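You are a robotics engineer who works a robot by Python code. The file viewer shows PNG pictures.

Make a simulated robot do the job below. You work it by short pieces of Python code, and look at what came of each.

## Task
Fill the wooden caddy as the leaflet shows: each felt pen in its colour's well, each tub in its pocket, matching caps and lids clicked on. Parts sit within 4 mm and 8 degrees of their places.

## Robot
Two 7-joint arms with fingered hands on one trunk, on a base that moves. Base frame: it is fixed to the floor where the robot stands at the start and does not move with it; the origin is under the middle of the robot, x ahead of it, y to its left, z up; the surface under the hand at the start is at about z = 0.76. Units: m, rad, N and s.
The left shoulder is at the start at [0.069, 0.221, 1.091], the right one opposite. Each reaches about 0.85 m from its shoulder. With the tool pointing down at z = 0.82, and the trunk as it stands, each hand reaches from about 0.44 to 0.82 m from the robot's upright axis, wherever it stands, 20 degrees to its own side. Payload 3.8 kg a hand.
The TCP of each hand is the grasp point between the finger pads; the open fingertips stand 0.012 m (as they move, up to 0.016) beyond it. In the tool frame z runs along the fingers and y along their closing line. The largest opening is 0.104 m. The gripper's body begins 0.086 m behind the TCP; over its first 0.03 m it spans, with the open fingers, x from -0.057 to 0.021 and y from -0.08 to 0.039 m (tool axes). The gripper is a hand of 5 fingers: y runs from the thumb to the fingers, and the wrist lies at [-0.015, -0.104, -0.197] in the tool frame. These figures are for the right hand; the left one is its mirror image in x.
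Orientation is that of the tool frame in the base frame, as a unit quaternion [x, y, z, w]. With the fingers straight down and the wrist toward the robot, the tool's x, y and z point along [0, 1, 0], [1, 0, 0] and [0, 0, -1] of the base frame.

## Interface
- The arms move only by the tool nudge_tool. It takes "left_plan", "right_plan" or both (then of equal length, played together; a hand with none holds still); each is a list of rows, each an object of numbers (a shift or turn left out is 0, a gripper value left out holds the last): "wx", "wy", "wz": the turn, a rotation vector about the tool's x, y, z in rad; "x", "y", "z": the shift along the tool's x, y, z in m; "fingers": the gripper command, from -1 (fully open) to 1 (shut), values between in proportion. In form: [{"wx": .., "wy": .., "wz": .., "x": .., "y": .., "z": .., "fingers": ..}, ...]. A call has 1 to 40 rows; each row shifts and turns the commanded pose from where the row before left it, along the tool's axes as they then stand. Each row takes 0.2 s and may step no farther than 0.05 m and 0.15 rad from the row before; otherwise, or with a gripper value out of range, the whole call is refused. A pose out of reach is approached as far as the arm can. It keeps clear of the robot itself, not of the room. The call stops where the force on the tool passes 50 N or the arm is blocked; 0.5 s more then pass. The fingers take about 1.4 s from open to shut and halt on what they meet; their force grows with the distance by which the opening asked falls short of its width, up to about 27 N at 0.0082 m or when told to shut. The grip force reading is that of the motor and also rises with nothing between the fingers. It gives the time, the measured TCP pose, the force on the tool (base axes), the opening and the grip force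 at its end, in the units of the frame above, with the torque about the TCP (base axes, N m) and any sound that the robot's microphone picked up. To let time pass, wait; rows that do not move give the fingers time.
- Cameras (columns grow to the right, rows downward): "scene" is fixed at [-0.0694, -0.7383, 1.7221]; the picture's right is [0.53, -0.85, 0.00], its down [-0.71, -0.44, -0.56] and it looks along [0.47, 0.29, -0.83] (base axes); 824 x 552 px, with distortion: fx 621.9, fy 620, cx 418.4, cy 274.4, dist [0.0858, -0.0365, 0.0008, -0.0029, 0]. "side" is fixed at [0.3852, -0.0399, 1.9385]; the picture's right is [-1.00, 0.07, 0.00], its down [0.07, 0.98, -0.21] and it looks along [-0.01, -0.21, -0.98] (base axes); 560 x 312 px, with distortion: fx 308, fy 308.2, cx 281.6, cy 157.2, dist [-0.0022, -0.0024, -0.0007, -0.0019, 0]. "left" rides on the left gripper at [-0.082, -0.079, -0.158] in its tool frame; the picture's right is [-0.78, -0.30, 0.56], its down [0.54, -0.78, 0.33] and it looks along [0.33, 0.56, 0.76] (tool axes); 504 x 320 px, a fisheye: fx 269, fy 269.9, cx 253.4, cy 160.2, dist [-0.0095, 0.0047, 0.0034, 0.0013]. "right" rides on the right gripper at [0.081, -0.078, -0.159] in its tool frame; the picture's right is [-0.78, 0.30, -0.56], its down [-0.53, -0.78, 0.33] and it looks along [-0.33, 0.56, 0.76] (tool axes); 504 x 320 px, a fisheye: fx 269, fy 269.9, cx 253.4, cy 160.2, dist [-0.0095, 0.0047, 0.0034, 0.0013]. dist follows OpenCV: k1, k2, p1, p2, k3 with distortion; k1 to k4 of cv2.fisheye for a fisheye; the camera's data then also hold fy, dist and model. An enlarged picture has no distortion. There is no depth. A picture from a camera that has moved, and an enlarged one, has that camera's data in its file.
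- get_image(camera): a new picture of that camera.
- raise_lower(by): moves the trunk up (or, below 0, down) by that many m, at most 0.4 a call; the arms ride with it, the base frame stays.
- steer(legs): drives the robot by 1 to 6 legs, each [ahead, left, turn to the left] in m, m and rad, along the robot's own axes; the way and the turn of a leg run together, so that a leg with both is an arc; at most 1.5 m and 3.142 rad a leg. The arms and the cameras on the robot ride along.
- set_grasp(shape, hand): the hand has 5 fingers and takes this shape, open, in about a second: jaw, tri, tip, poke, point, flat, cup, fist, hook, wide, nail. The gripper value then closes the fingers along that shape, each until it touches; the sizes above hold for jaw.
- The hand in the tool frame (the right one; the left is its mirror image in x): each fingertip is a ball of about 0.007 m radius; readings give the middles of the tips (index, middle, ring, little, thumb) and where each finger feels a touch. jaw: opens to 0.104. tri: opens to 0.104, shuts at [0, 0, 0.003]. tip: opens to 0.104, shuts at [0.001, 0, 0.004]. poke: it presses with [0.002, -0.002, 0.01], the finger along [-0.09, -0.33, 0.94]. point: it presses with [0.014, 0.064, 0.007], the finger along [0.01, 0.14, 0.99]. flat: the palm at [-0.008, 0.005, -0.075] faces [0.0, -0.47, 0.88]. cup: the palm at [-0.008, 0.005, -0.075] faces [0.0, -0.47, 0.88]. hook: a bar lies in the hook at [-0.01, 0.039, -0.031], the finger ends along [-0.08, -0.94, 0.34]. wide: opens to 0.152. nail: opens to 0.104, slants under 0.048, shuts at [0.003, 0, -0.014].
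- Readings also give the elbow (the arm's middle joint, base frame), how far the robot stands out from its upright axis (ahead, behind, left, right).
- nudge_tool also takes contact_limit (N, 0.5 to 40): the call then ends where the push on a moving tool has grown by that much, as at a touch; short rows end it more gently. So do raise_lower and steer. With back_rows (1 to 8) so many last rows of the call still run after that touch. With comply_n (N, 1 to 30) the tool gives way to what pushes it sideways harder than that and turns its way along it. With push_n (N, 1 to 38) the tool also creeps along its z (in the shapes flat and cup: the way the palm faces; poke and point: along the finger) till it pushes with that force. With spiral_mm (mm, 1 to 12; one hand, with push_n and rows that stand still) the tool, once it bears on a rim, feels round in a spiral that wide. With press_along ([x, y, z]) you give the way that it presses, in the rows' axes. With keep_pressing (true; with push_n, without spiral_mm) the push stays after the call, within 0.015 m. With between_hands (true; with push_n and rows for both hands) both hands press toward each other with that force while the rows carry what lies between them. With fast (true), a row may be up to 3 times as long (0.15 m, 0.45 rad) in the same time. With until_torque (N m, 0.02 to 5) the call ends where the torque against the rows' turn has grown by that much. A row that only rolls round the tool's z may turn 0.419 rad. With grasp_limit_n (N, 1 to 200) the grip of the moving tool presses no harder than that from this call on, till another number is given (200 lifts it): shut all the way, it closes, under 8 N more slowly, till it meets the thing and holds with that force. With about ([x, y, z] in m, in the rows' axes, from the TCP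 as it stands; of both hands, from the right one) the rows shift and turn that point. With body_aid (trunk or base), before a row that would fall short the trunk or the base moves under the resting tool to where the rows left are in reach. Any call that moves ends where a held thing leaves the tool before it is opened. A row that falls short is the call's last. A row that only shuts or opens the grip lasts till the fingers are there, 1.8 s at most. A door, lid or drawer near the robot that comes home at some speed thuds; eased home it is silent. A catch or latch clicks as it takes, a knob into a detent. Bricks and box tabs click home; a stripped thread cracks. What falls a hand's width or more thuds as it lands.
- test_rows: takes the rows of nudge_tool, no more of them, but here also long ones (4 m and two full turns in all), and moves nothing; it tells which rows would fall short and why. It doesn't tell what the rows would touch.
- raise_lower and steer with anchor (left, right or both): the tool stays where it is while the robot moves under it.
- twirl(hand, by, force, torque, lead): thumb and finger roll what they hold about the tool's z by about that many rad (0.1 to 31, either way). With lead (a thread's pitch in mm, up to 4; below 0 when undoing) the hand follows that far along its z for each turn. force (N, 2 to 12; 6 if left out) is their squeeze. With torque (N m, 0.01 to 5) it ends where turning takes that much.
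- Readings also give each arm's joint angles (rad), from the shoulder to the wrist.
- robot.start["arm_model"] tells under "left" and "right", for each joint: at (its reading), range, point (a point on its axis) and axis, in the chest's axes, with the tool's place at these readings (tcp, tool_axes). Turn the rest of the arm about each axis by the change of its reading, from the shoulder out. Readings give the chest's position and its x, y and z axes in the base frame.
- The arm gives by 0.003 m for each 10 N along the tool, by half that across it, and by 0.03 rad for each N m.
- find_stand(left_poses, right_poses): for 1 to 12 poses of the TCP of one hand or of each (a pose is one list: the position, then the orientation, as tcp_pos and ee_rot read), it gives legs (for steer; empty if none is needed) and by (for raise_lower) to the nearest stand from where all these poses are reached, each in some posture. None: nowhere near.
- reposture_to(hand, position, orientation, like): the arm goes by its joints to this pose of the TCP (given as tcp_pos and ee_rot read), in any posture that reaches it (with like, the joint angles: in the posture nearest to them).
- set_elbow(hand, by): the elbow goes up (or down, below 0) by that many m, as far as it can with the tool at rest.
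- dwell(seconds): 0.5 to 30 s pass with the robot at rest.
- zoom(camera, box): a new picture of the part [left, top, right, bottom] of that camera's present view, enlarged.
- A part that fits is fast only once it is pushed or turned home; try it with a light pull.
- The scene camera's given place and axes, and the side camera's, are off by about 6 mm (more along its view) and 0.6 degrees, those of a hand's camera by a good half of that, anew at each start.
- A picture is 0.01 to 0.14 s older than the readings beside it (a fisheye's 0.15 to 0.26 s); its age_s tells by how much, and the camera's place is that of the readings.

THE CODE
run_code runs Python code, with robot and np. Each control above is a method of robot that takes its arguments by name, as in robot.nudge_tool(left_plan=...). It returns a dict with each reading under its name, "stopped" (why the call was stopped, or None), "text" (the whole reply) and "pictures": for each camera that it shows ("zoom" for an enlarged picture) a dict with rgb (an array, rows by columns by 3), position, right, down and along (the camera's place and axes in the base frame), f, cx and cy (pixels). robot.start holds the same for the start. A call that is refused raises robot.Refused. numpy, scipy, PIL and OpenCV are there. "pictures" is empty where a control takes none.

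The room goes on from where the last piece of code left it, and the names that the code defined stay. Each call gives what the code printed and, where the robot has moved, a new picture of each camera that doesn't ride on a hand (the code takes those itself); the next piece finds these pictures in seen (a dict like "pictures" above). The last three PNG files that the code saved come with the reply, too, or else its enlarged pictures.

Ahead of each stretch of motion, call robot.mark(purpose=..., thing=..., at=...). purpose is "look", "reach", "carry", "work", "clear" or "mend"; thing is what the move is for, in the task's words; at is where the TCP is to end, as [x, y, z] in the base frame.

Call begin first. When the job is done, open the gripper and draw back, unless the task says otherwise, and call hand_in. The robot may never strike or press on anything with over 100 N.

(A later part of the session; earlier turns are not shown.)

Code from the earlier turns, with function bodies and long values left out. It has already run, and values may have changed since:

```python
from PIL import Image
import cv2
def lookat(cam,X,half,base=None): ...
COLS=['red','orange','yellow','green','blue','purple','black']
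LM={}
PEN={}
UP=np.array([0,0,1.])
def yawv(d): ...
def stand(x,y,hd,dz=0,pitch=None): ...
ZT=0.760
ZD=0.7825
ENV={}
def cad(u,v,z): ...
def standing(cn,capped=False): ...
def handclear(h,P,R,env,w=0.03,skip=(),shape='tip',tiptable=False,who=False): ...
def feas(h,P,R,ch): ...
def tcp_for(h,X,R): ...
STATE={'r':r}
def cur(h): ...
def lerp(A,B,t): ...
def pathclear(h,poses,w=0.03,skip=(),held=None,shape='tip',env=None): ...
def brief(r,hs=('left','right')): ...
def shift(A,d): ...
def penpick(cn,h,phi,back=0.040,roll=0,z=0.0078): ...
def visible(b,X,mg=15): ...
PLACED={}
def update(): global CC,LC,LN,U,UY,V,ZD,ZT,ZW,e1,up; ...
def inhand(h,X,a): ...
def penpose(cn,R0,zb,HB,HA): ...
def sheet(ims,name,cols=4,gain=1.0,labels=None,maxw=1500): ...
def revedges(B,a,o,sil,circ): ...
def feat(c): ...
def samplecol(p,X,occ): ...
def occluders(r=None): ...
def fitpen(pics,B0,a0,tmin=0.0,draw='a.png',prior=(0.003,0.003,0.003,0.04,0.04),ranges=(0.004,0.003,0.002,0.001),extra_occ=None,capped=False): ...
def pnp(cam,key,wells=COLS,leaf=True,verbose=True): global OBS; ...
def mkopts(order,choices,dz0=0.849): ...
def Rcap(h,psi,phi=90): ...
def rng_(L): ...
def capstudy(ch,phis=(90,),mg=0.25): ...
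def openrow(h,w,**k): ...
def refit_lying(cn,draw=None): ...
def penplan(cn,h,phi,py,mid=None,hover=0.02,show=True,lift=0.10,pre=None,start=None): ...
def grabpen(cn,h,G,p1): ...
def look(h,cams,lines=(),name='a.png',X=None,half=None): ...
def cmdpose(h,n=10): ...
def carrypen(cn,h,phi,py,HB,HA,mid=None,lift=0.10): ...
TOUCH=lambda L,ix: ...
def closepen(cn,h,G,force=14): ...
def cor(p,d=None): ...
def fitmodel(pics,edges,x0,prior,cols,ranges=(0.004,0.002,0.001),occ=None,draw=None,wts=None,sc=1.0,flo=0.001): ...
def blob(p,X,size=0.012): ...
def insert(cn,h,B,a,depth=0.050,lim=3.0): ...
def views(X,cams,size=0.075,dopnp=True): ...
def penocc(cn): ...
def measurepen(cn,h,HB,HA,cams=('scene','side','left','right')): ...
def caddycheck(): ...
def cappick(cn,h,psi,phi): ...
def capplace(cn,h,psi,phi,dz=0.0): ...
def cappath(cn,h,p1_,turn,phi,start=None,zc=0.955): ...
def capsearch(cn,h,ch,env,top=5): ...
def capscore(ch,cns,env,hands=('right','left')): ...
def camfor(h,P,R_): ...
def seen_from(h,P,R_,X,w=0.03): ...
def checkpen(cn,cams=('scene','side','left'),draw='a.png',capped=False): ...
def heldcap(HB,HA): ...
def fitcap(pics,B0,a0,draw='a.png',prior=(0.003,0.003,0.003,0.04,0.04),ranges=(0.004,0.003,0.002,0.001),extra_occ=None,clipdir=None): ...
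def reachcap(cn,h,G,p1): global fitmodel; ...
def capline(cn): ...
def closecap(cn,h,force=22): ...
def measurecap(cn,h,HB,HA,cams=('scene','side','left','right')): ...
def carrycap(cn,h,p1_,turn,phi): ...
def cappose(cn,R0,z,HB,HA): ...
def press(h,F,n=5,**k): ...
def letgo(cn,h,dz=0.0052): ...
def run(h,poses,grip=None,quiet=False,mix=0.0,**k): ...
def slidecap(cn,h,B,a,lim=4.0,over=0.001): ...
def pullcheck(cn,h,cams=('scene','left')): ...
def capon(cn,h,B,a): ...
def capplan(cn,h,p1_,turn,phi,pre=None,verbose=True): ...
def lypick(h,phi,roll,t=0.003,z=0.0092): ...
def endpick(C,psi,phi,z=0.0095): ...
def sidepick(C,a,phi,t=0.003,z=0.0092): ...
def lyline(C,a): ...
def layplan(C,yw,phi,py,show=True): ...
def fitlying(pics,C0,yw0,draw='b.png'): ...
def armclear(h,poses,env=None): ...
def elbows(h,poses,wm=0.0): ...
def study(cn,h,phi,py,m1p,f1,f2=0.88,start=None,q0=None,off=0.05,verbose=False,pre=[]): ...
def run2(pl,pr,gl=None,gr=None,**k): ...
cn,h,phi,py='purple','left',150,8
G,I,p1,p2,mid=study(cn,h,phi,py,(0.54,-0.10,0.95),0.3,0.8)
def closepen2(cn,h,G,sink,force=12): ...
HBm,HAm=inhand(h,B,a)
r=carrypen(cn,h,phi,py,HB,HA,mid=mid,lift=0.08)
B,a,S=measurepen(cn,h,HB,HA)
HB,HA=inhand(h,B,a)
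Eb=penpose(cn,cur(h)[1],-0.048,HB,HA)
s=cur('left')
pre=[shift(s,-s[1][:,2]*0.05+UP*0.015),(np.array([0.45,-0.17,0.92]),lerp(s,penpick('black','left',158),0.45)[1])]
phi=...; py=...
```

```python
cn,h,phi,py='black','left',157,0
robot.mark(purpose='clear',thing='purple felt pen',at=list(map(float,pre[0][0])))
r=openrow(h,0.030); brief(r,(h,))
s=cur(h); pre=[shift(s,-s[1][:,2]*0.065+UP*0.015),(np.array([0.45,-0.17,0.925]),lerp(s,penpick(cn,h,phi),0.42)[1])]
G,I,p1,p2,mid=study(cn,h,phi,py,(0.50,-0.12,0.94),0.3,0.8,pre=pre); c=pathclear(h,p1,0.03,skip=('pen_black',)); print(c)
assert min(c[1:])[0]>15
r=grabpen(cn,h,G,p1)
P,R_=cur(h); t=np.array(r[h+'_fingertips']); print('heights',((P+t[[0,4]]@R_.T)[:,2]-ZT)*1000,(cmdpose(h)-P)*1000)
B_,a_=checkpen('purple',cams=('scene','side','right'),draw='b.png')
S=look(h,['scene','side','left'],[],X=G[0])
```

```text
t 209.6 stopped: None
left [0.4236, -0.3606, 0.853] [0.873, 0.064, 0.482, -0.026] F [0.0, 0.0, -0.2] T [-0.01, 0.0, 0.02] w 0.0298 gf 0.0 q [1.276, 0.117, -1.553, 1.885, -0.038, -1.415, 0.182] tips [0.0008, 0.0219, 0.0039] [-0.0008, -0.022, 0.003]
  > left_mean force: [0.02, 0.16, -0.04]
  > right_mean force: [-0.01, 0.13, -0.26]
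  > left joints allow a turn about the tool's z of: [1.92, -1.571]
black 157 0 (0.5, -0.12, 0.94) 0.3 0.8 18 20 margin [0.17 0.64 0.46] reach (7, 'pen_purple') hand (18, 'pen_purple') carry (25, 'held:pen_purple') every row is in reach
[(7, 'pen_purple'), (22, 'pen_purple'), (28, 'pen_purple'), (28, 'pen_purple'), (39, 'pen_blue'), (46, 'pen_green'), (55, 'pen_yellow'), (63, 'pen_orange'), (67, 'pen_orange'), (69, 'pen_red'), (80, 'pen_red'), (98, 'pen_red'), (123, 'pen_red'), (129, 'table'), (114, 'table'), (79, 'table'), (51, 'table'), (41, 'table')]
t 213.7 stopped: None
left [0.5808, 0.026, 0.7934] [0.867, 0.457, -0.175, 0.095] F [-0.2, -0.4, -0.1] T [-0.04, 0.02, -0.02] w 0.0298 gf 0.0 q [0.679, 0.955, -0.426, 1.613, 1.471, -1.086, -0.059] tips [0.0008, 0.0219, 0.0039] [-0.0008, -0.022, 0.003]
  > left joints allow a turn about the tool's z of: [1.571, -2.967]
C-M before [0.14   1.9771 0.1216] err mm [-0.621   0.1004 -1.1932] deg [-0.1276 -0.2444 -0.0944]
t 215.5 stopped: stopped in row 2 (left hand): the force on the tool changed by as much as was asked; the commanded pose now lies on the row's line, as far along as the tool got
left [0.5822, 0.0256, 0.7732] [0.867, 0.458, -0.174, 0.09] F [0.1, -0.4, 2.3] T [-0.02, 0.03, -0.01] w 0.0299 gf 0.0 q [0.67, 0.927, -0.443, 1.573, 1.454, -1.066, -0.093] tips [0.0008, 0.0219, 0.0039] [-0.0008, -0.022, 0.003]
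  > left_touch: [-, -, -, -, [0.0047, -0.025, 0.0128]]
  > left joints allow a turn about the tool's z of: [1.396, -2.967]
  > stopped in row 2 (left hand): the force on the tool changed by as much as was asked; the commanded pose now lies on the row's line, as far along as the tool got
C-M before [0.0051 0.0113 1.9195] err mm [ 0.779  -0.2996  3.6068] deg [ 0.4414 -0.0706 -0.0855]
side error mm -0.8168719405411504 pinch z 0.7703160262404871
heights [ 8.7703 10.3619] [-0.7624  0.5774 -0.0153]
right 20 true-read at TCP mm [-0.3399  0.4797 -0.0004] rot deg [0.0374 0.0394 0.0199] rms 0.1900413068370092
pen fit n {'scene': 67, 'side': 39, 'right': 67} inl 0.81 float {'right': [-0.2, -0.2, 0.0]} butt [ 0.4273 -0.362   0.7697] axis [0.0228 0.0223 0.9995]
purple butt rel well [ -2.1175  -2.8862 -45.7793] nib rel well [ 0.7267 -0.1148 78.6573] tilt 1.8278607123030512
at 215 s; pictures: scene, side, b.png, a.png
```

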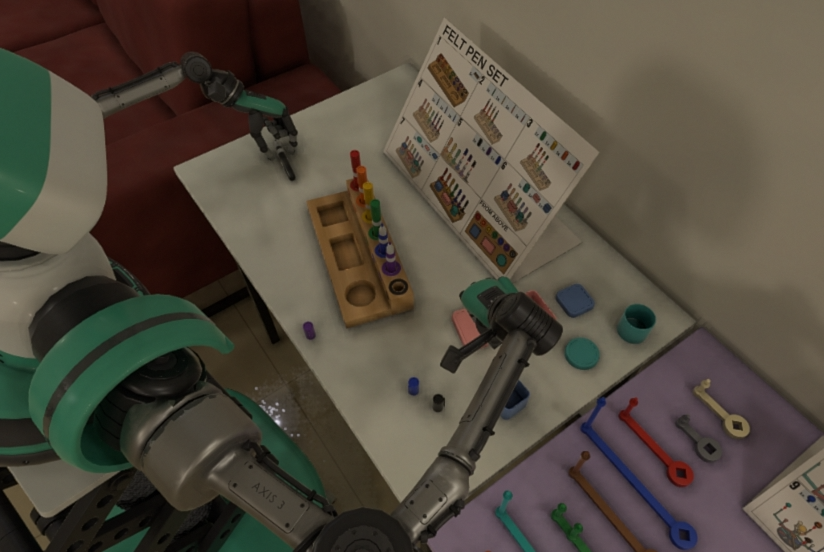

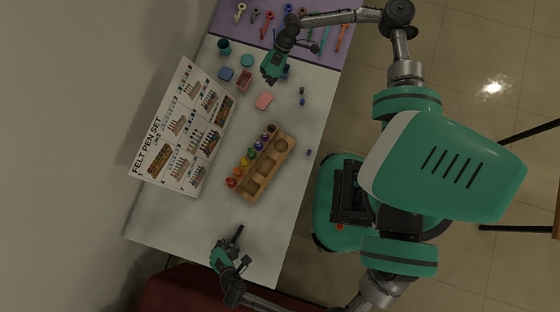

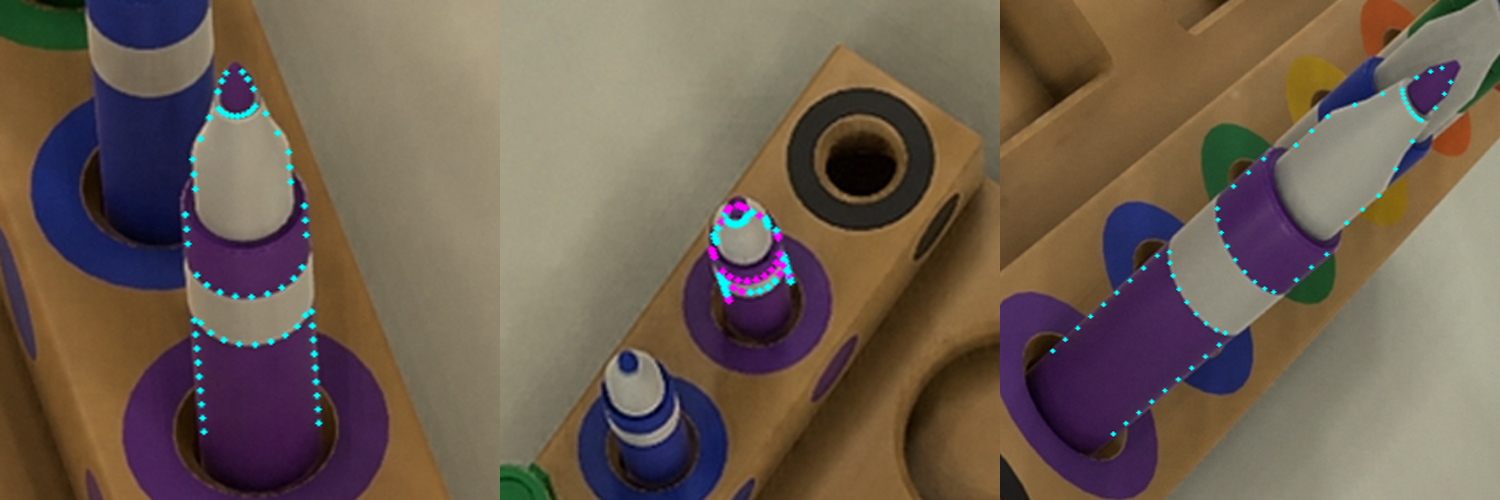

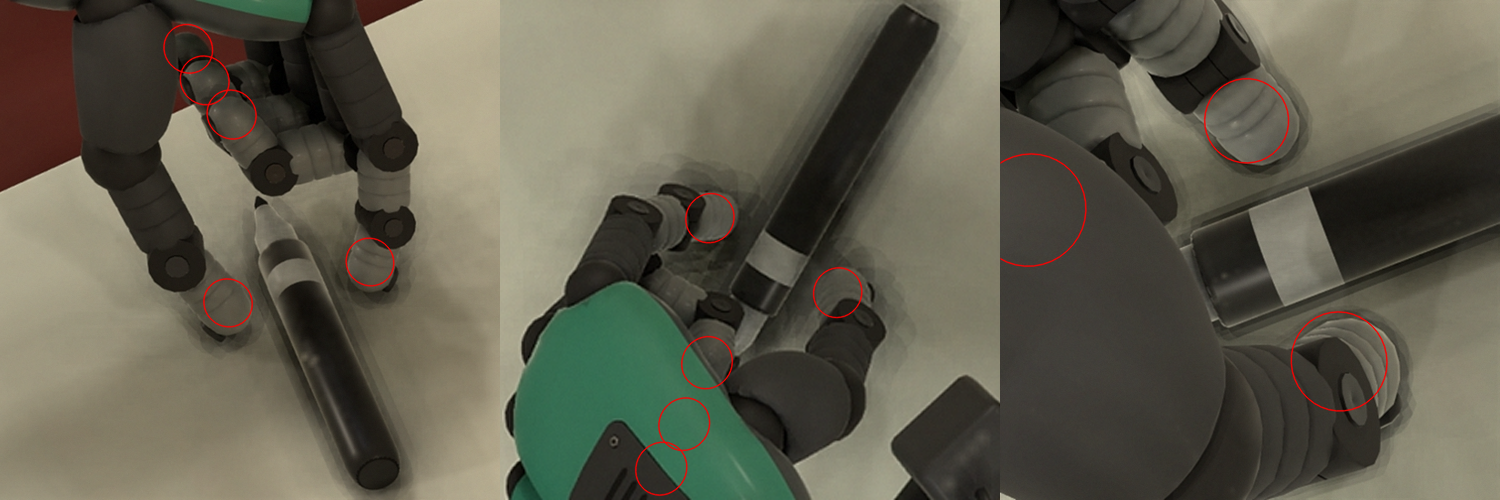

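```python
HB,HA=closepen2(cn,h,G,-0.0002,force=13)
S=look(h,['scene','left'],[],X=G[0],half={'scene':22,'left':30})
```

```text
t 216.5 stopped: stopped in row 1 (left hand): the held thing left the tool; the commanded pose is now the measured one
left [0.5818, 0.0263, 0.7736] [0.867, 0.458, -0.174, 0.09] F [-0.1, -0.1, 0.0] T [-0.01, -0.03, 0.02] w 0.0205 gf 8.1 q [0.667, 0.93, -0.442, 1.576, 1.456, -1.066, -0.091] tips [-0.0013, 0.0128, 0.0033] [0.0, -0.0132, 0.0014]
  > left_touch: [[0.0003, 0.0078, 0.0045], -, -, -, [-0.0012, -0.0071, 0.0032]]
  > left joints allow a turn about the tool's z of: [1.396, -2.967]
  > stopped in row 1 (left hand): the held thing left the tool; the commanded pose is now the measured one
sep 0.026000000000000002 heights [10.5614 11.9025]
at 217 s; pictures: scene, side, a.png
```

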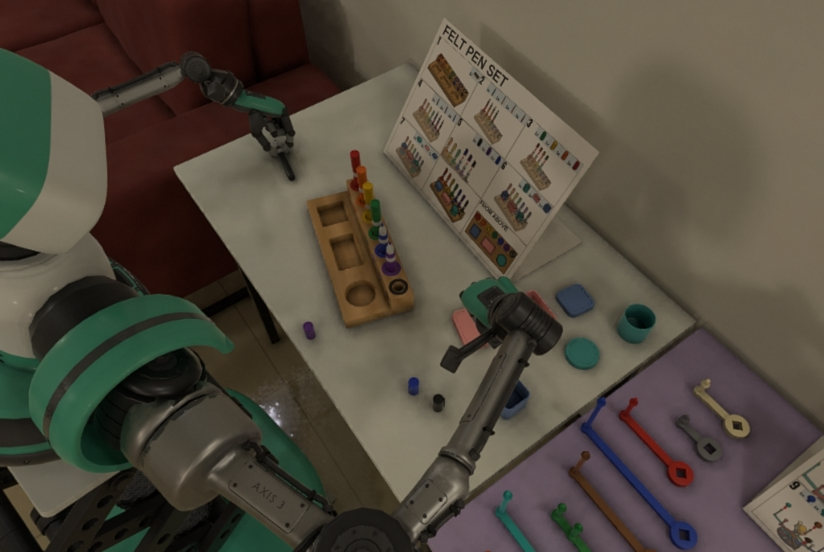

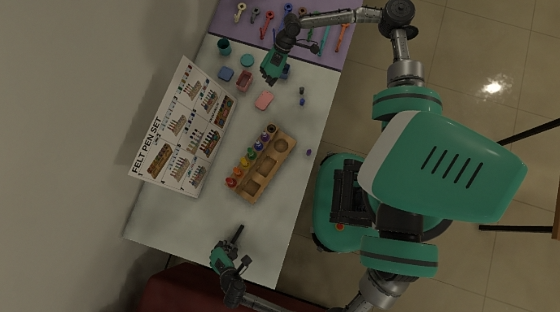

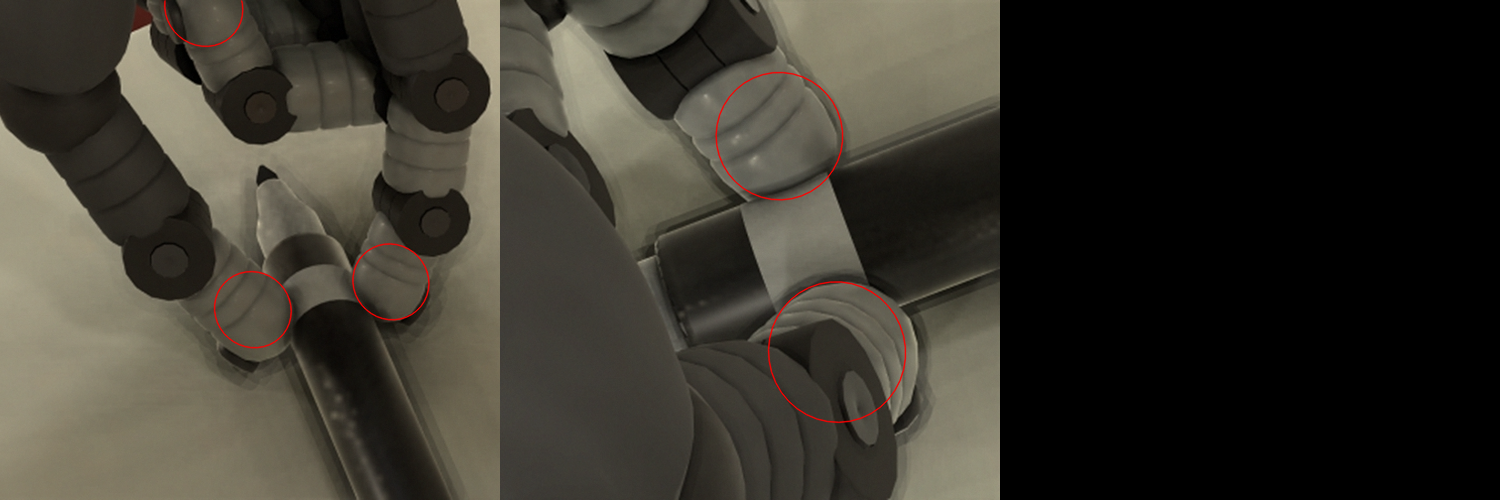

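```python
r=openrow(h,0.020); brief(r,(h,))
P,R_=cur(h); C=cmdpose(h,6); d=R_.T@(UP*(0.7721-C[2]))
r=robot.nudge_tool(left_plan=[dict(x=d[0],y=d[1],z=d[2]),dict(z=0.0),dict(fingers=1.0),dict(z=0.0)],grasp_limit_n=12); STATE['r']=r; brief(r,(h,))
P,R_=cur(h); t=np.array(r[h+'_fingertips']); print('sep',t[0][1]-t[4][1],'heights',((P+t[[0,4]]@R_.T)[:,2]-ZT)*1000)
HB,HA=inhand(h,PEN[cn]['nib']-PEN[cn]['a']*0.1207+UP*0.0005,PEN[cn]['a']); HB[1]=(t[0][1]+t[4][1])/2
S=look(h,['scene','left'],[],X=G[0],half={'scene':22,'left':30})
```

```text
t 217.2 stopped: None
left [0.5819, 0.0263, 0.774] [0.867, 0.458, -0.174, 0.09] F [0.1, 0.4, 0.8] T [-0.02, 0.03, 0.0] w 0.0192 gf 0.1 q [0.667, 0.93, -0.442, 1.576, 1.456, -1.066, -0.091] tips [-0.0012, 0.0144, 0.0029] [-0.0007, -0.0142, 0.0024]
  > left_mean force: [0.3, 0.25, 0.67]
  > left_touch: [[-0.0001, 0.0081, 0.0052], -, -, -, [-0.0002, -0.006, 0.0041]]
  > right_mean force: [0.06, 0.11, 0.21]
  > left joints allow a turn about the tool's z of: [1.396, -2.967]
t 218.8 stopped: None
left [0.5817, 0.0277, 0.7718] [0.867, 0.458, -0.174, 0.09] F [-1.1, -0.4, -0.1] T [-0.01, 0.0, 0.0] w 0.0179 gf 10.2 q [0.663, 0.932, -0.44, 1.576, 1.457, -1.065, -0.094] tips [-0.0013, 0.0135, 0.0025] [-0.0009, -0.0134, 0.0021]
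  > left_mean force: [-0.33, 0.01, 0.56]
  > left_touch: [[-0.0008, 0.0079, 0.0034], -, -, -, [-0.0001, -0.0076, 0.0025]]
  > right_mean force: [0.3, 0.03, -0.03]
  > left joints allow a turn about the tool's z of: [1.396, -2.967]
sep 0.0269 heights [9.4976 9.8027]
at 219 s; pictures: scene, side, a.png
```

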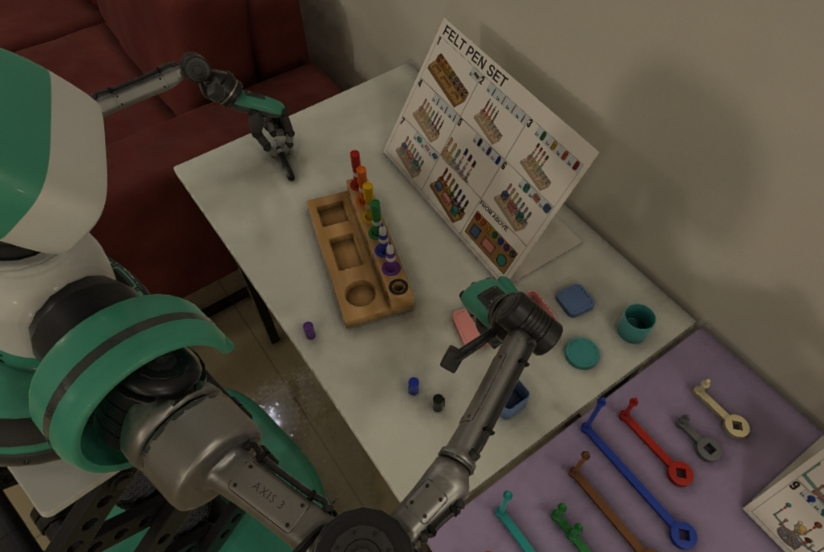

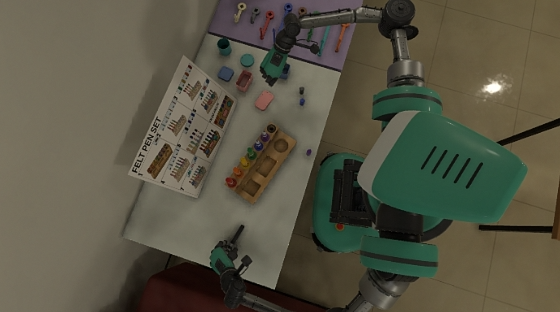

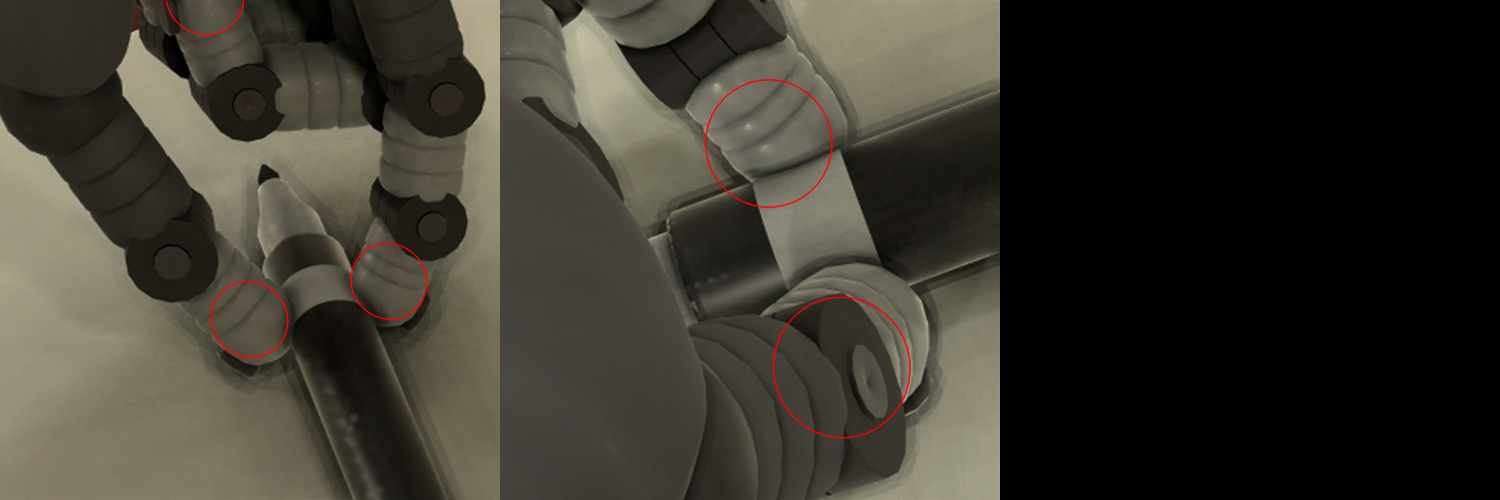

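```python
r=carrypen(cn,h,phi,py,HB,HA,mid=mid); print(r['left_elbow'])
B,a,S=measurepen(cn,h,HB,HA)
```

```text
every row is in reach (25, 'held:pen_purple')
t 223.3 stopped: None
left [0.3992, -0.3923, 0.908] [0.832, 0.002, 0.554, 0.001] F [0.5, -0.4, -0.2] T [0.02, 0.01, -0.01] w 0.0155 gf 11.6 q [1.433, 0.038, -1.618, 1.916, -0.024, -1.428, 0.138] tips [-0.0013, 0.0135, 0.0025] [-0.0003, -0.0119, 0.0014]
  > left_touch: [[-0.0007, 0.0092, 0.0048], -, -, -, [0.0002, -0.0066, 0.0034]]
  > left joints allow a turn about the tool's z of: [1.745, -1.745]
C-M before [-0.3546 -0.4114  0.4271] err mm [-0.4928 -0.312   0.7586] deg [-0.3074  0.0881  0.1269]
[0.3559, 0.0131, 0.9877]
left 5 true-read at TCP mm [-0.6275  0.5768 -0.38  ] rot deg [ 0.0054 -0.0362 -0.0896] rms 0.09842302919709782
right 20 true-read at TCP mm [-0.4662  0.7948  0.884 ] rot deg [0.0144 0.0001 0.0046] rms 0.15535944463590906
pen fit n {'scene': 29, 'side': 68, 'left': 71, 'right': 71} inl 0.84 float {'left': [0.3, -0.7, -0.6], 'right': [0.6, -0.0, 0.7]} butt [ 0.405  -0.3925  0.8251] axis [-0.0135 -0.0161  0.9998]
butt-well [ 1.9185 -0.5793  9.6508] tilt 1.2031224104595084 vs predicted [2.5397 0.1749 0.9256]
at 223 s; pictures: scene, side, a.png
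```

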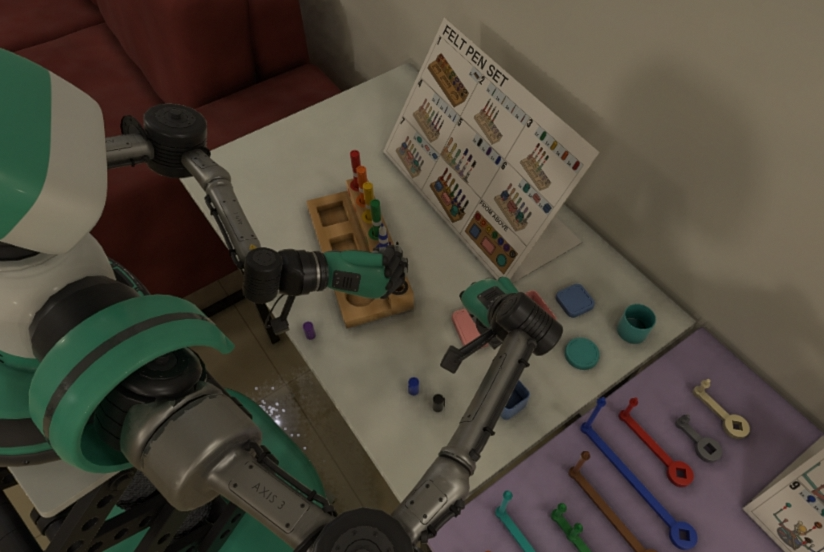

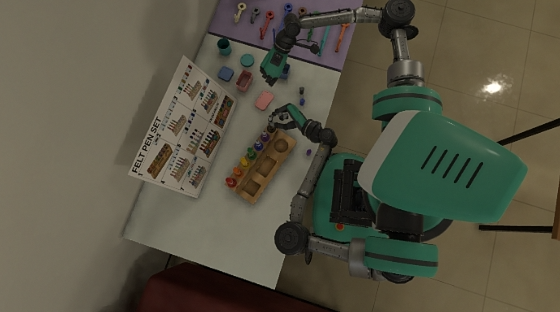

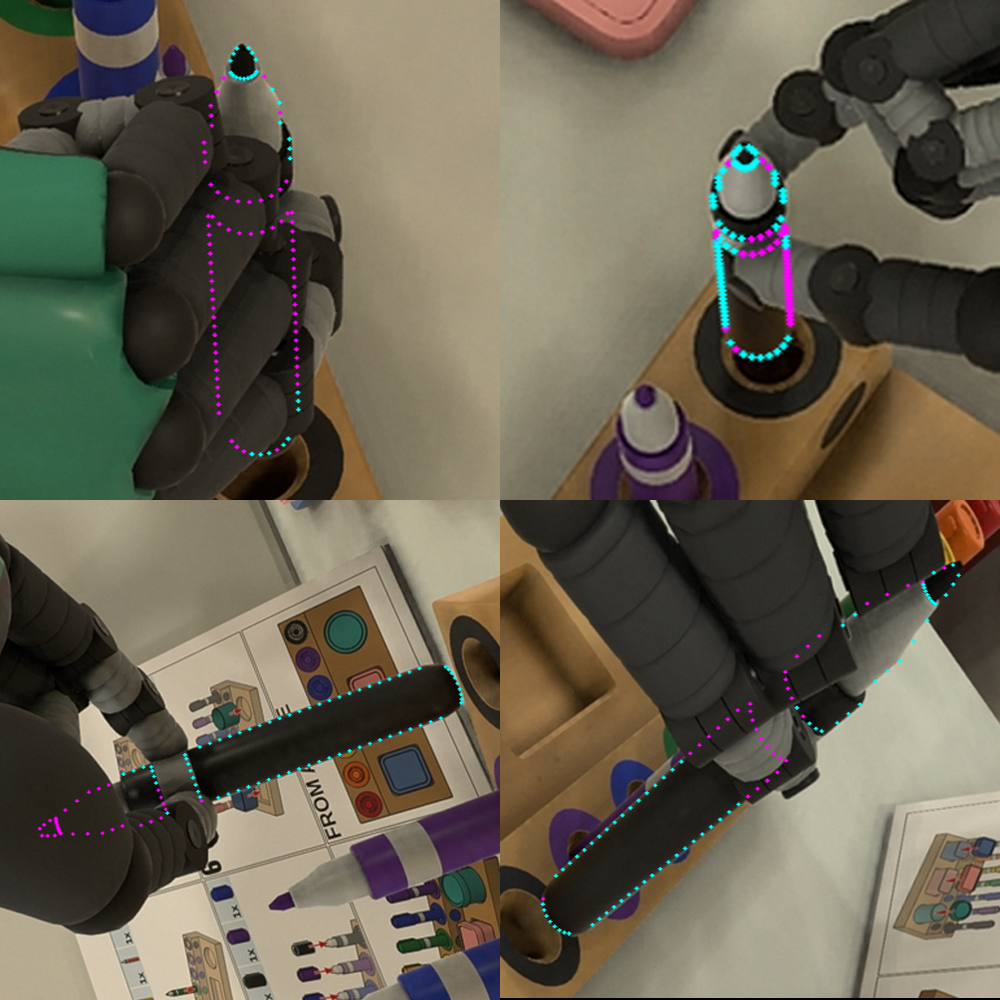

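```python
d=insert(cn,h,B,a)
S=look(h,['side','left','right'],[],X=LM['well_black']+UP*0.03)
```

```text
t 226.3 stopped: stopped in row 7 (left hand): the force on the tool changed by as much as was asked; the commanded pose now lies on the row's line, as far along as the tool got
left [0.3983, -0.3902, 0.8524] [0.837, 0.005, 0.548, 0.005] F [-0.3, 0.2, 0.3] T [-0.02, 0.03, 0.0] w 0.0154 gf 12.0 q [1.346, 0.054, -1.698, 1.862, -0.138, -1.365, 0.209] tips [-0.0013, 0.0135, 0.0025] [-0.0003, -0.0119, 0.0014]
  > left_touch: [[0.0, 0.0093, 0.0045], -, -, -, [0.0007, -0.0067, 0.0028]]
  > left joints allow a turn about the tool's z of: [1.745, -1.571]
  > stopped in row 7 (left hand): the force on the tool changed by as much as was asked; the commanded pose now lies on the row's line, as far along as the tool got
C-M before [1.5169 0.2703 0.4685] err mm [-0.0996  0.1864  4.0236] deg [0.3497 0.1164 0.027 ]
butt now rel. well [ -0.2675   0.6948 -46.0225]
at 226 s; pictures: scene, side, a.png
```

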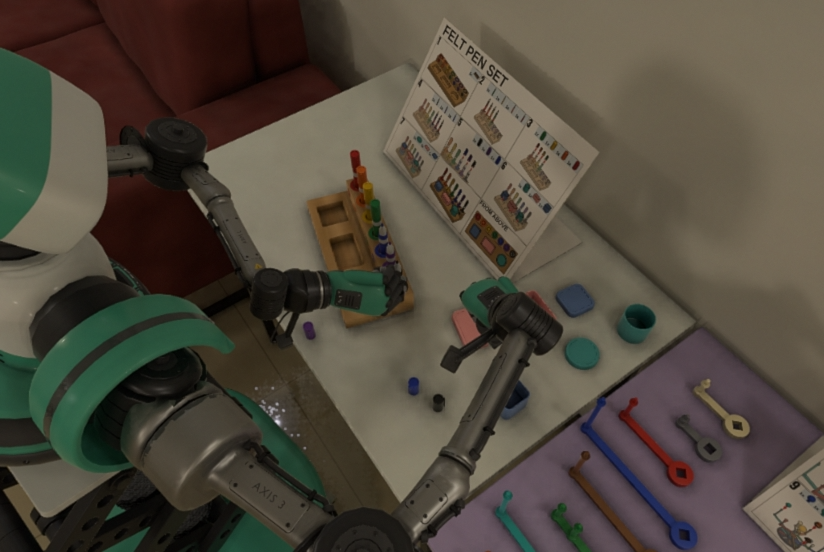

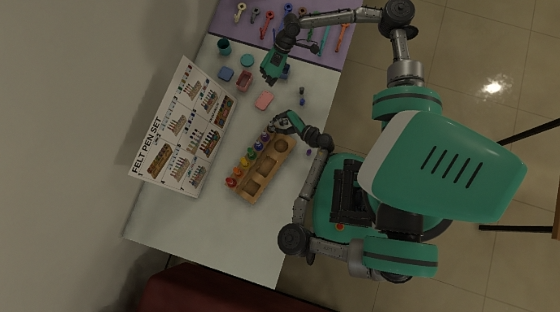

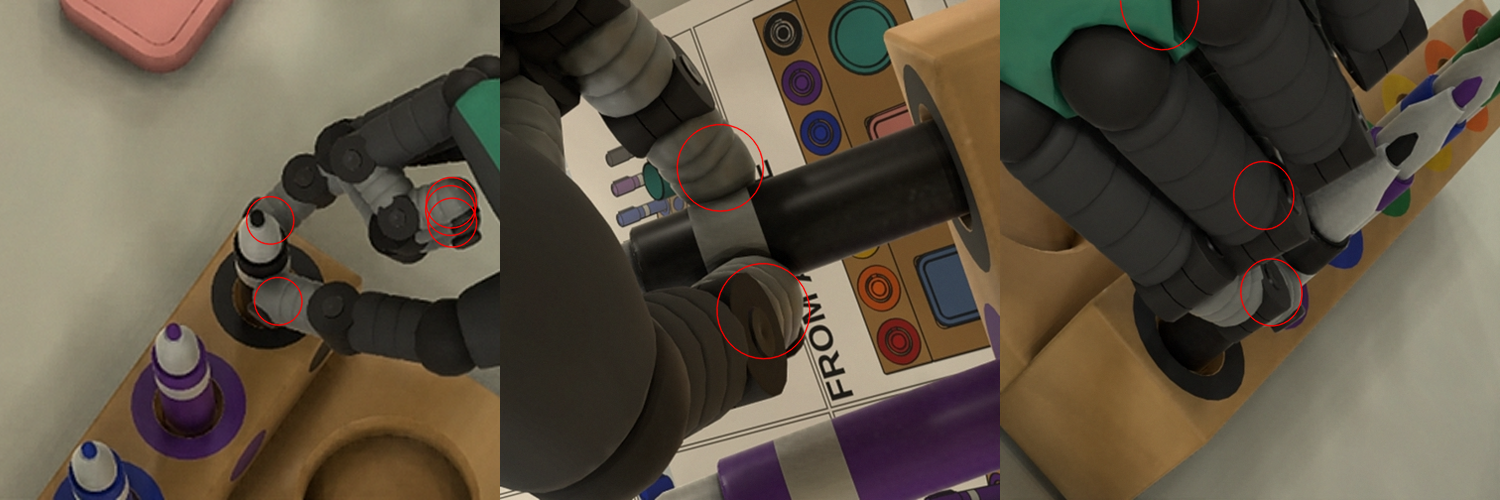

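```python
PLACED['black']=False; update()
OBJ=['tub_blue','tub_pink','tub_teal','lid_blue','lid_pink','lid_teal']
OV={o:{} for o in OBJ}; ims=[];labs=[]
br=robot.get_image(camera='right')['pictures']['right']; Image.fromarray(br['rgb']).resize((1008,640),Image.LANCZOS).save('b.png')
o_=pnp('right','t',wells=[]); 
for o in OBJ:
    X=ENV[o][1]
    for c in ('right','left'):
        b=robot.get_image(camera=c)['pictures'][c]
        if visible(b,X):
            p=lookat(c,X,min(110,max(b['f']*0.055/np.linalg.norm(X-b['position']),30)),b)
            if c=='right' and o_: p['dpose']=o_[0]
            OV[o][c+'1']=p; ims.append(cv2.resize(p['rgb'],None,fx=500/max(p['rgb'].shape[:2]),fy=500/max(p['rgb'].shape[:2]),interpolation=cv2.INTER_CUBIC)); labs.append(o+' '+c)
sheet(ims,'a.png',3,1.4,labs)
```

```text
right 19 true-read at TCP mm [-0.8749  0.4826 -0.0281] rot deg [ 0.039   0.0402 -0.0099] rms 0.18543739207201554
at 226 s; pictures: b.png, a.png
```

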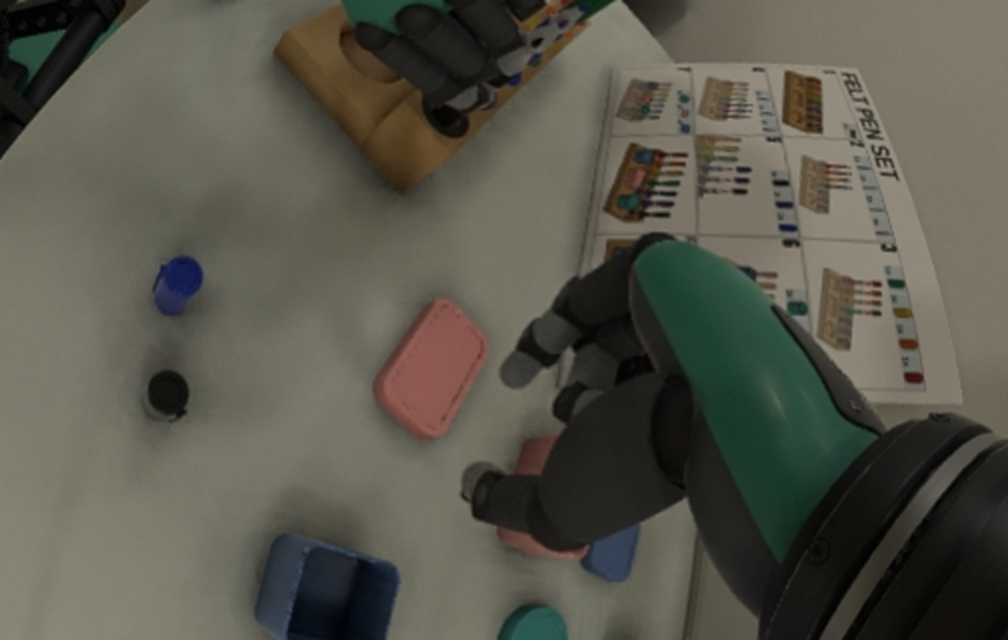

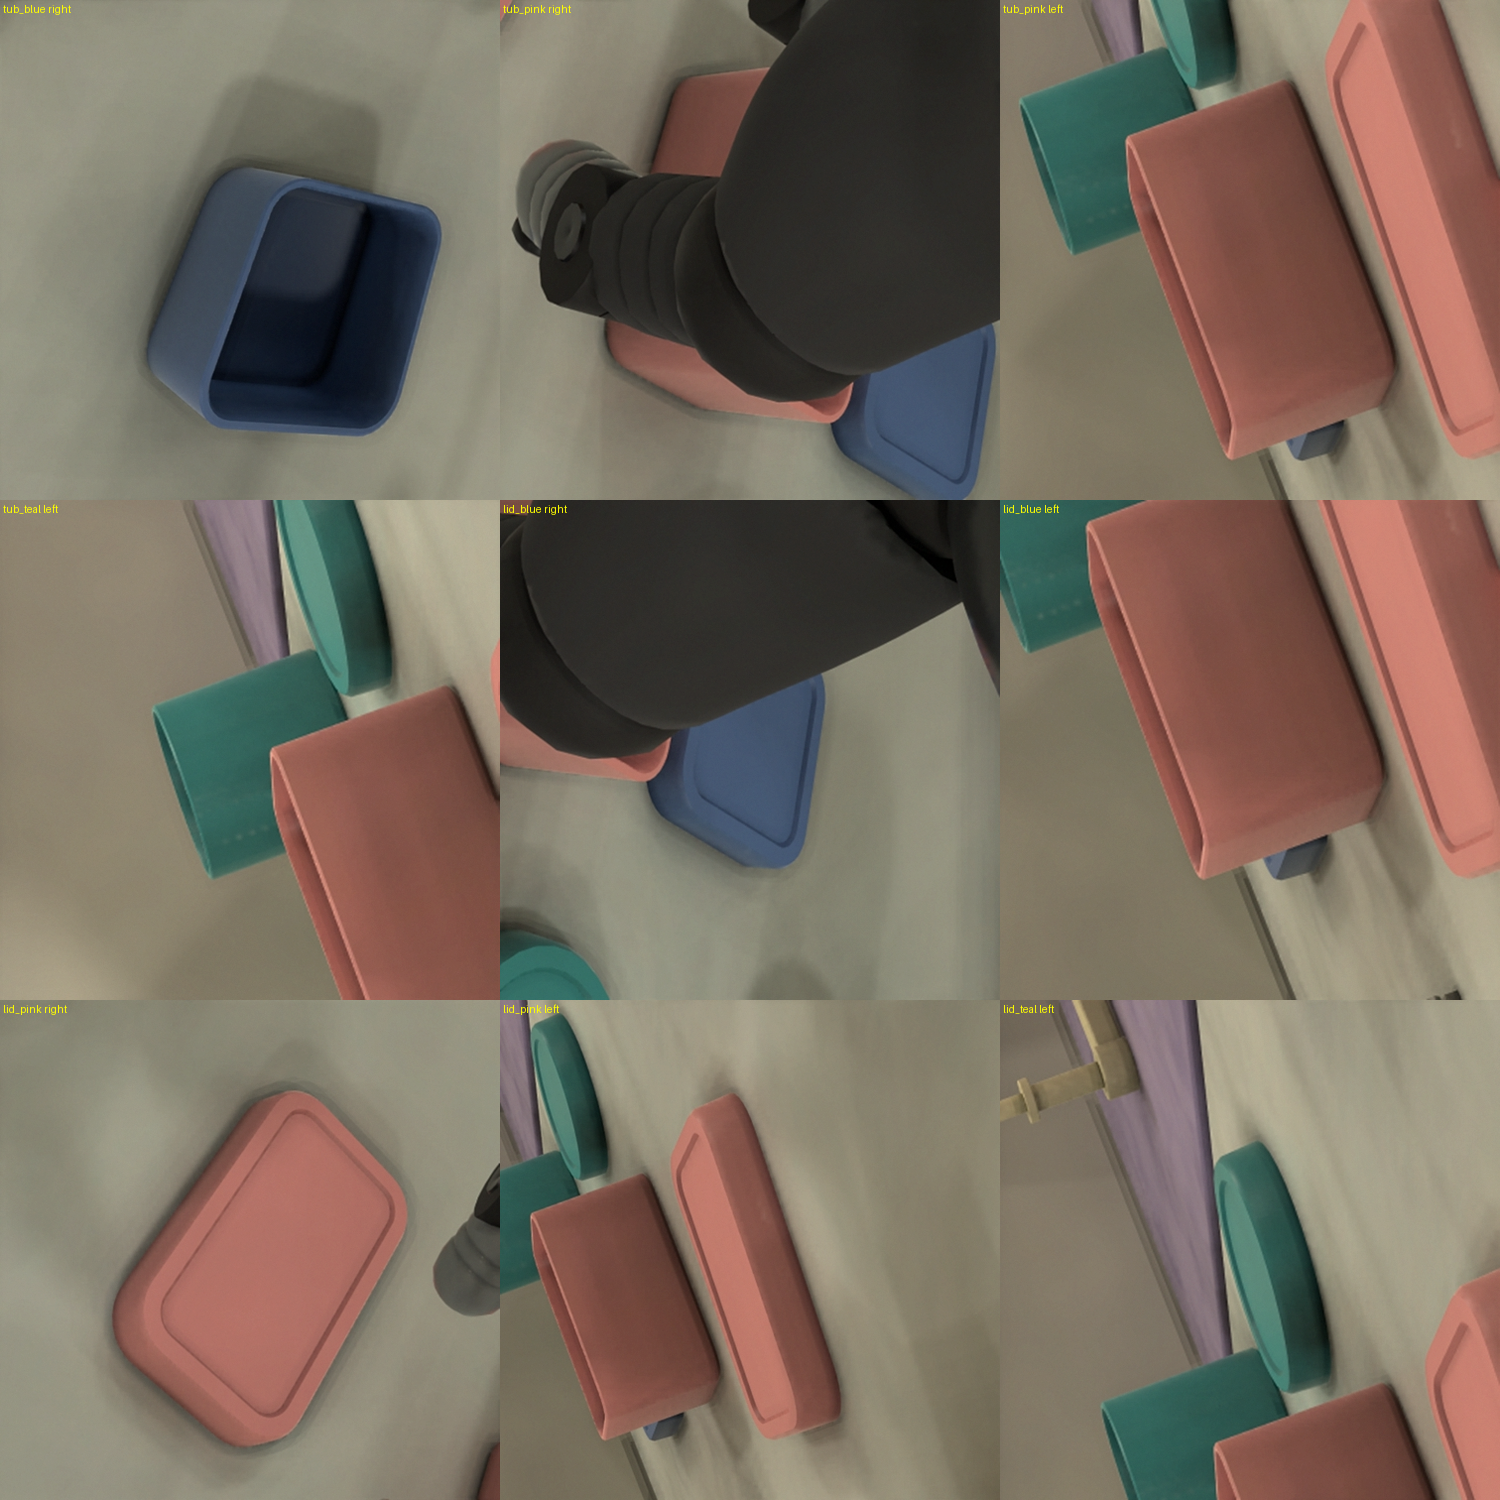

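```python
o_=pnp('left','t',wells=[])
if o_:
    for o in OBJ:
        if 'left1' in OV[o]: OV[o]['left1']['dpose']=o_[0]
PK={'blue':cad(-0.098,-0.063,ZD),'pink':cad(0,-0.063,ZD),'teal':cad(0.098,-0.063,ZD)}
env=dict(ENV)
for c in COLS: env['pen_'+c]=standing(c,True)
for k in list(env):
    if k.startswith('cap_'): env.pop(k)
def at(h,X,z,psi,phi):
    R_=Rcap(h,psi,phi); return tcp_for(h,np.r_[X[:2],z],R_),R_
for k,w in (('blue',0.06),('pink',0.088),('teal',0.064)):
    print(k,PK[k])
    for psi in ((51,-39,141,-129) if k!='teal' else (0,20,51,70,90,110)):
        ww=0.058 if (k=='pink' and psi in(-39,141)) else w
        print('  ',psi,[(phi,)+tuple((lambda c:(round(c[0]*1000),c[1]))(handclear('right',*at('right',PK[k],0.803,psi,phi),env,ww,who=True))) for phi in (90,95,100,105,110,115)])
```

```text
left 4 true-read at TCP mm [ 0.3276 -0.7764 -1.3345] rot deg [-0.0439  0.1035 -0.0368] rms 0.1403048200418211
blue [ 0.4944 -0.1779  0.7829]
   51 [(90, -4, 'pen_red'), (95, 3, 'pen_red'), (100, 9, 'pen_red'), (105, 11, 'deck'), (110, 11, 'deck'), (115, 11, 'deck')]
   -39 [(90, -4, 'bar'), (95, -4, 'bar'), (100, -4, 'bar'), (105, -4, 'bar'), (110, -4, 'bar'), (115, -4, 'bar')]
   141 [(90, -12, 'pen_red'), (95, -10, 'pen_orange'), (100, -13, 'pen_orange'), (105, -15, 'pen_orange'), (110, -13, 'pen_orange'), (115, -16, 'pen_yellow')]
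   -129 [(90, 12, 'deck'), (95, 11, 'deck'), (100, 11, 'deck'), (105, 6, 'pen_red'), (110, -4, 'pen_red'), (115, -13, 'pen_red')]
pink [ 0.4329 -0.2542  0.7829]
   51 [(90, -5, 'pen_green'), (95, 3, 'pen_green'), (100, 10, 'pen_green'), (105, 11, 'deck'), (110, 11, 'deck'), (115, 11, 'deck')]
   -39 [(90, -3, 'bar'), (95, -3, 'bar'), (100, -3, 'bar'), (105, -3, 'bar'), (110, -3, 'bar'), (115, -4, 'bar')]
   141 [(90, -11, 'pen_green'), (95, -14, 'pen_green'), (100, -13, 'pen_green'), (105, -10, 'pen_green'), (110, -15, 'pen_blue'), (115, -19, 'pen_blue')]
   -129 [(90, 12, 'deck'), (95, 11, 'deck'), (100, 11, 'deck'), (105, 5, 'pen_yellow'), (110, -4, 'pen_yellow'), (115, -14, 'pen_yellow')]
teal [ 0.3715 -0.3306  0.7829]
   0 [(90, -4, 'pen_black'), (95, 3, 'pen_black'), (100, 4, 'bar'), (105, 4, 'bar'), (110, 4, 'bar'), (115, 4, 'bar')]
   20 [(90, -2, 'pen_purple'), (95, 1, 'pen_purple'), (100, 5, 'pen_purple'), (105, 10, 'pen_purple'), (110, 11, 'deck'), (115, 11, 'deck')]
   51 [(90, -6, 'pen_purple'), (95, 1, 'pen_purple'), (100, 7, 'pen_purple'), (105, 11, 'deck'), (110, 11, 'deck'), (115, 11, 'deck')]
   70 [(90, -3, 'pen_black'), (95, 5, 'pen_purple'), (100, 11, 'deck'), (105, 11, 'deck'), (110, 11, 'deck'), (115, 11, 'deck')]
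   90 [(90, -12, 'pen_black'), (95, -5, 'pen_black'), (100, 2, 'pen_black'), (105, 9, 'bar'), (110, 10, 'bar'), (115, 10, 'bar')]
   110 [(90, -12, 'pen_black'), (95, -11, 'pen_black'), (100, -9, 'pen_black'), (105, -4, 'pen_black'), (110, -1, 'bar'), (115, -1, 'bar')]
at 226 s; pictures: 2343_zoom.png, 2344_zoom.png, 2345_zoom.png
```

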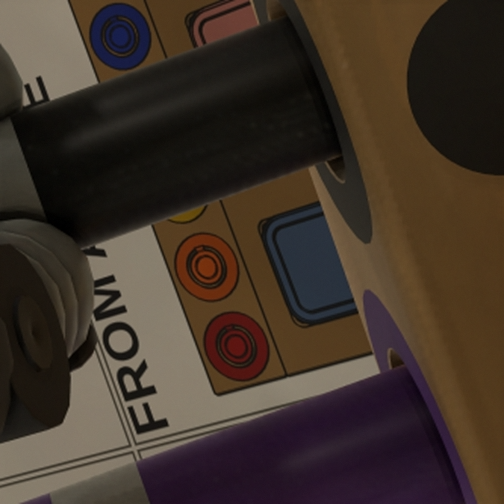

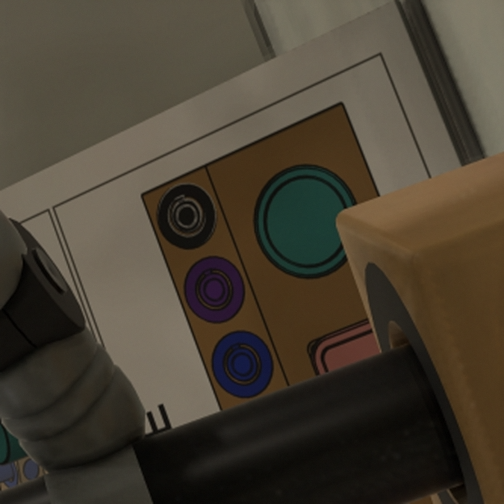

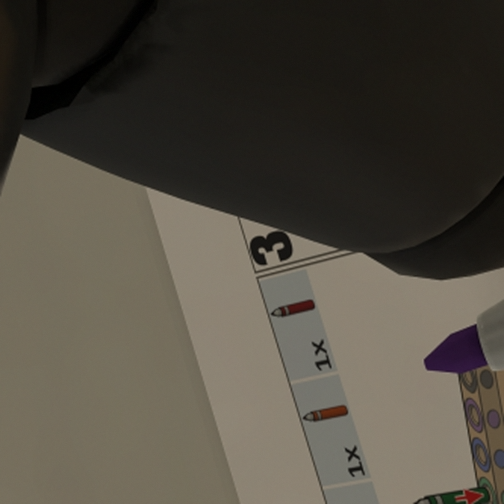

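```python
picks={'tub_blue':[68,-22],'tub_pink':[61],'tub_teal':[0,20,40,60],'lid_blue':[59,-31],'lid_pink':[52],'lid_teal':[0,20,40,60]}
def evalbase(x,y,hd,dz,pitch,phi=103):
    ch=stand(x,y,hd,dz,pitch); out={}
    for o,ps in picks.items():
        z=0.79 if o.startswith('tub') else 0.77
        v=[(min(feas('right',*at('right',ENV[o][1],zz,p_,phi),ch) for zz in (z,z+0.08)),p_) for p_ in ps]; out[o]=(round(float(max(v)[0]),2),max(v)[1])
    for k in PK: out[k]=(round(float(min(feas('right',*at('right',PK[k],zz,51,phi),ch) for zz in (0.80,0.87))),2),51)
    return out
b0=np.array([-0.0178,-0.113]); 
for hd in (-12,-22):
  for side in (0,0.08,0.14,0.2):
    for dz,pitch in ((0,12),(0.09,6),(0.18,1)):
        b=b0+yawv(-112)[:2]*side; o=evalbase(b[0],b[1],hd,dz,pitch); print(hd,side,dz,'min',min(v[0] for v in o.values()),[v if k in('tub_teal','lid_blue','lid_teal','tub_blue') else v[0] for k,v in o.items()])
```

```text
-12 0 0 min 0.03 [(0.68, 68), 0.81, (0.03, 0), (0.73, -31), 0.65, (1.01, 0), 0.64, 0.34, 0.12]
-12 0 0.09 min -1.0 [(0.94, 68), 0.51, (-1.0, 60), (0.34, -31), 0.79, (0.74, 0), 0.76, 0.47, 0.25]
-12 0 0.18 min -1.0 [(0.67, 68), -1.0, (-1.0, 60), (-1.0, 59), 0.9, (0.21, 0), 0.76, 0.67, 0.47]
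-12 0.08 0 min 0.22 [(0.71, 68), 0.93, (0.38, 0), (0.71, -31), 0.59, (1.03, 20), 0.67, 0.51, 0.22]
-12 0.08 0.09 min -1.0 [(0.84, 68), 0.66, (-1.0, 60), (0.31, -31), 0.74, (0.87, 0), 0.6, 0.63, 0.35]
-12 0.08 0.18 min -1.0 [(0.89, 68), 0.01, (-1.0, 60), (-1.0, 59), 0.95, (0.43, 0), 0.48, 0.84, 0.56]
-12 0.14 0 min 0.34 [(0.62, 68), 0.96, (0.47, 0), (0.65, -31), 0.6, (1.0, 20), 0.46, 0.67, 0.34]
-12 0.14 0.09 min -1.0 [(0.75, 68), 0.7, (-1.0, 60), (0.18, -31), 0.74, (0.91, 0), 0.38, 0.74, 0.46]
-12 0.14 0.18 min -1.0 [(0.96, 68), 0.13, (-1.0, 60), (-1.0, 59), 0.95, (0.49, 0), 0.22, 0.64, 0.66]
-12 0.2 0 min 0.22 [(0.57, 68), 0.96, (0.49, 0), (0.52, -31), 0.64, (0.99, 40), 0.22, 0.59, 0.49]
-12 0.2 0.09 min -1.0 [(0.69, 68), 0.69, (-1.0, 60), (-1.0, 59), 0.79, (0.91, 0), 0.11, 0.53, 0.61]
-12 0.2 0.18 min -1.0 [(0.9, 68), 0.11, (-1.0, 60), (-1.0, 59), 0.9, (0.49, 0), -1.0, 0.42, 0.78]
-22 0 0 min -1.0 [(0.77, 68), 0.57, (-1.0, 60), (0.4, -31), 0.79, (0.82, 0), 0.69, 0.5, 0.27]
-22 0 0.09 min -1.0 [(0.86, 68), 0.05, (-1.0, 60), (-1.0, 59), 0.95, (0.49, 0), 0.63, 0.62, 0.4]
-22 0 0.18 min -1.0 [(0.8, -22), -1.0, (-1.0, 60), (-1.0, 59), 0.7, (-1.0, 60), 0.52, 0.83, 0.6]
-22 0.08 0 min -1.0 [(0.85, 68), 0.69, (-1.0, 60), (0.35, -31), 0.75, (0.94, 0), 0.42, 0.67, 0.37]
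-22 0.08 0.09 min -1.0 [(0.98, 68), 0.32, (-1.0, 60), (-1.0, 59), 0.91, (0.64, 0), 0.35, 0.71, 0.5]
-22 0.08 0.18 min -1.0 [(0.74, -22), -1.0, (-1.0, 60), (-1.0, 59), 0.75, (-1.0, 60), 0.21, 0.61, 0.7]
-22 0.14 0 min -1.0 [(0.76, 68), 0.72, (-1.0, 60), (0.22, -31), 0.77, (0.97, 0), 0.19, 0.55, 0.49]
-22 0.14 0.09 min -1.0 [(0.9, 68), 0.36, (-1.0, 60), (-1.0, 59), 0.92, (0.67, 0), 0.11, 0.51, 0.61]
-22 0.14 0.18 min -1.0 [(0.81, 68), -1.0, (-1.0, 60), (-1.0, 59), 0.73, (-0.06, 0), -1.0, 0.41, 0.76]
-22 0.2 0 min -1.0 [(0.72, 68), 0.7, (-1.0, 60), (-1.0, 59), 0.82, (0.96, 0), -0.09, 0.35, 0.65]
-22 0.2 0.09 min -1.0 [(0.85, 68), 0.33, (-1.0, 60), (-1.0, 59), 0.92, (0.66, 0), -1.0, 0.3, 0.65]
-22 0.2 0.18 min -1.0 [(0.86, 68), -1.0, (-1.0, 60), (-1.0, 59), 0.67, (-1.0, 60), -1.0, 0.17, 0.57]
at 226 s; pictures: none, as the robot has not moved
```

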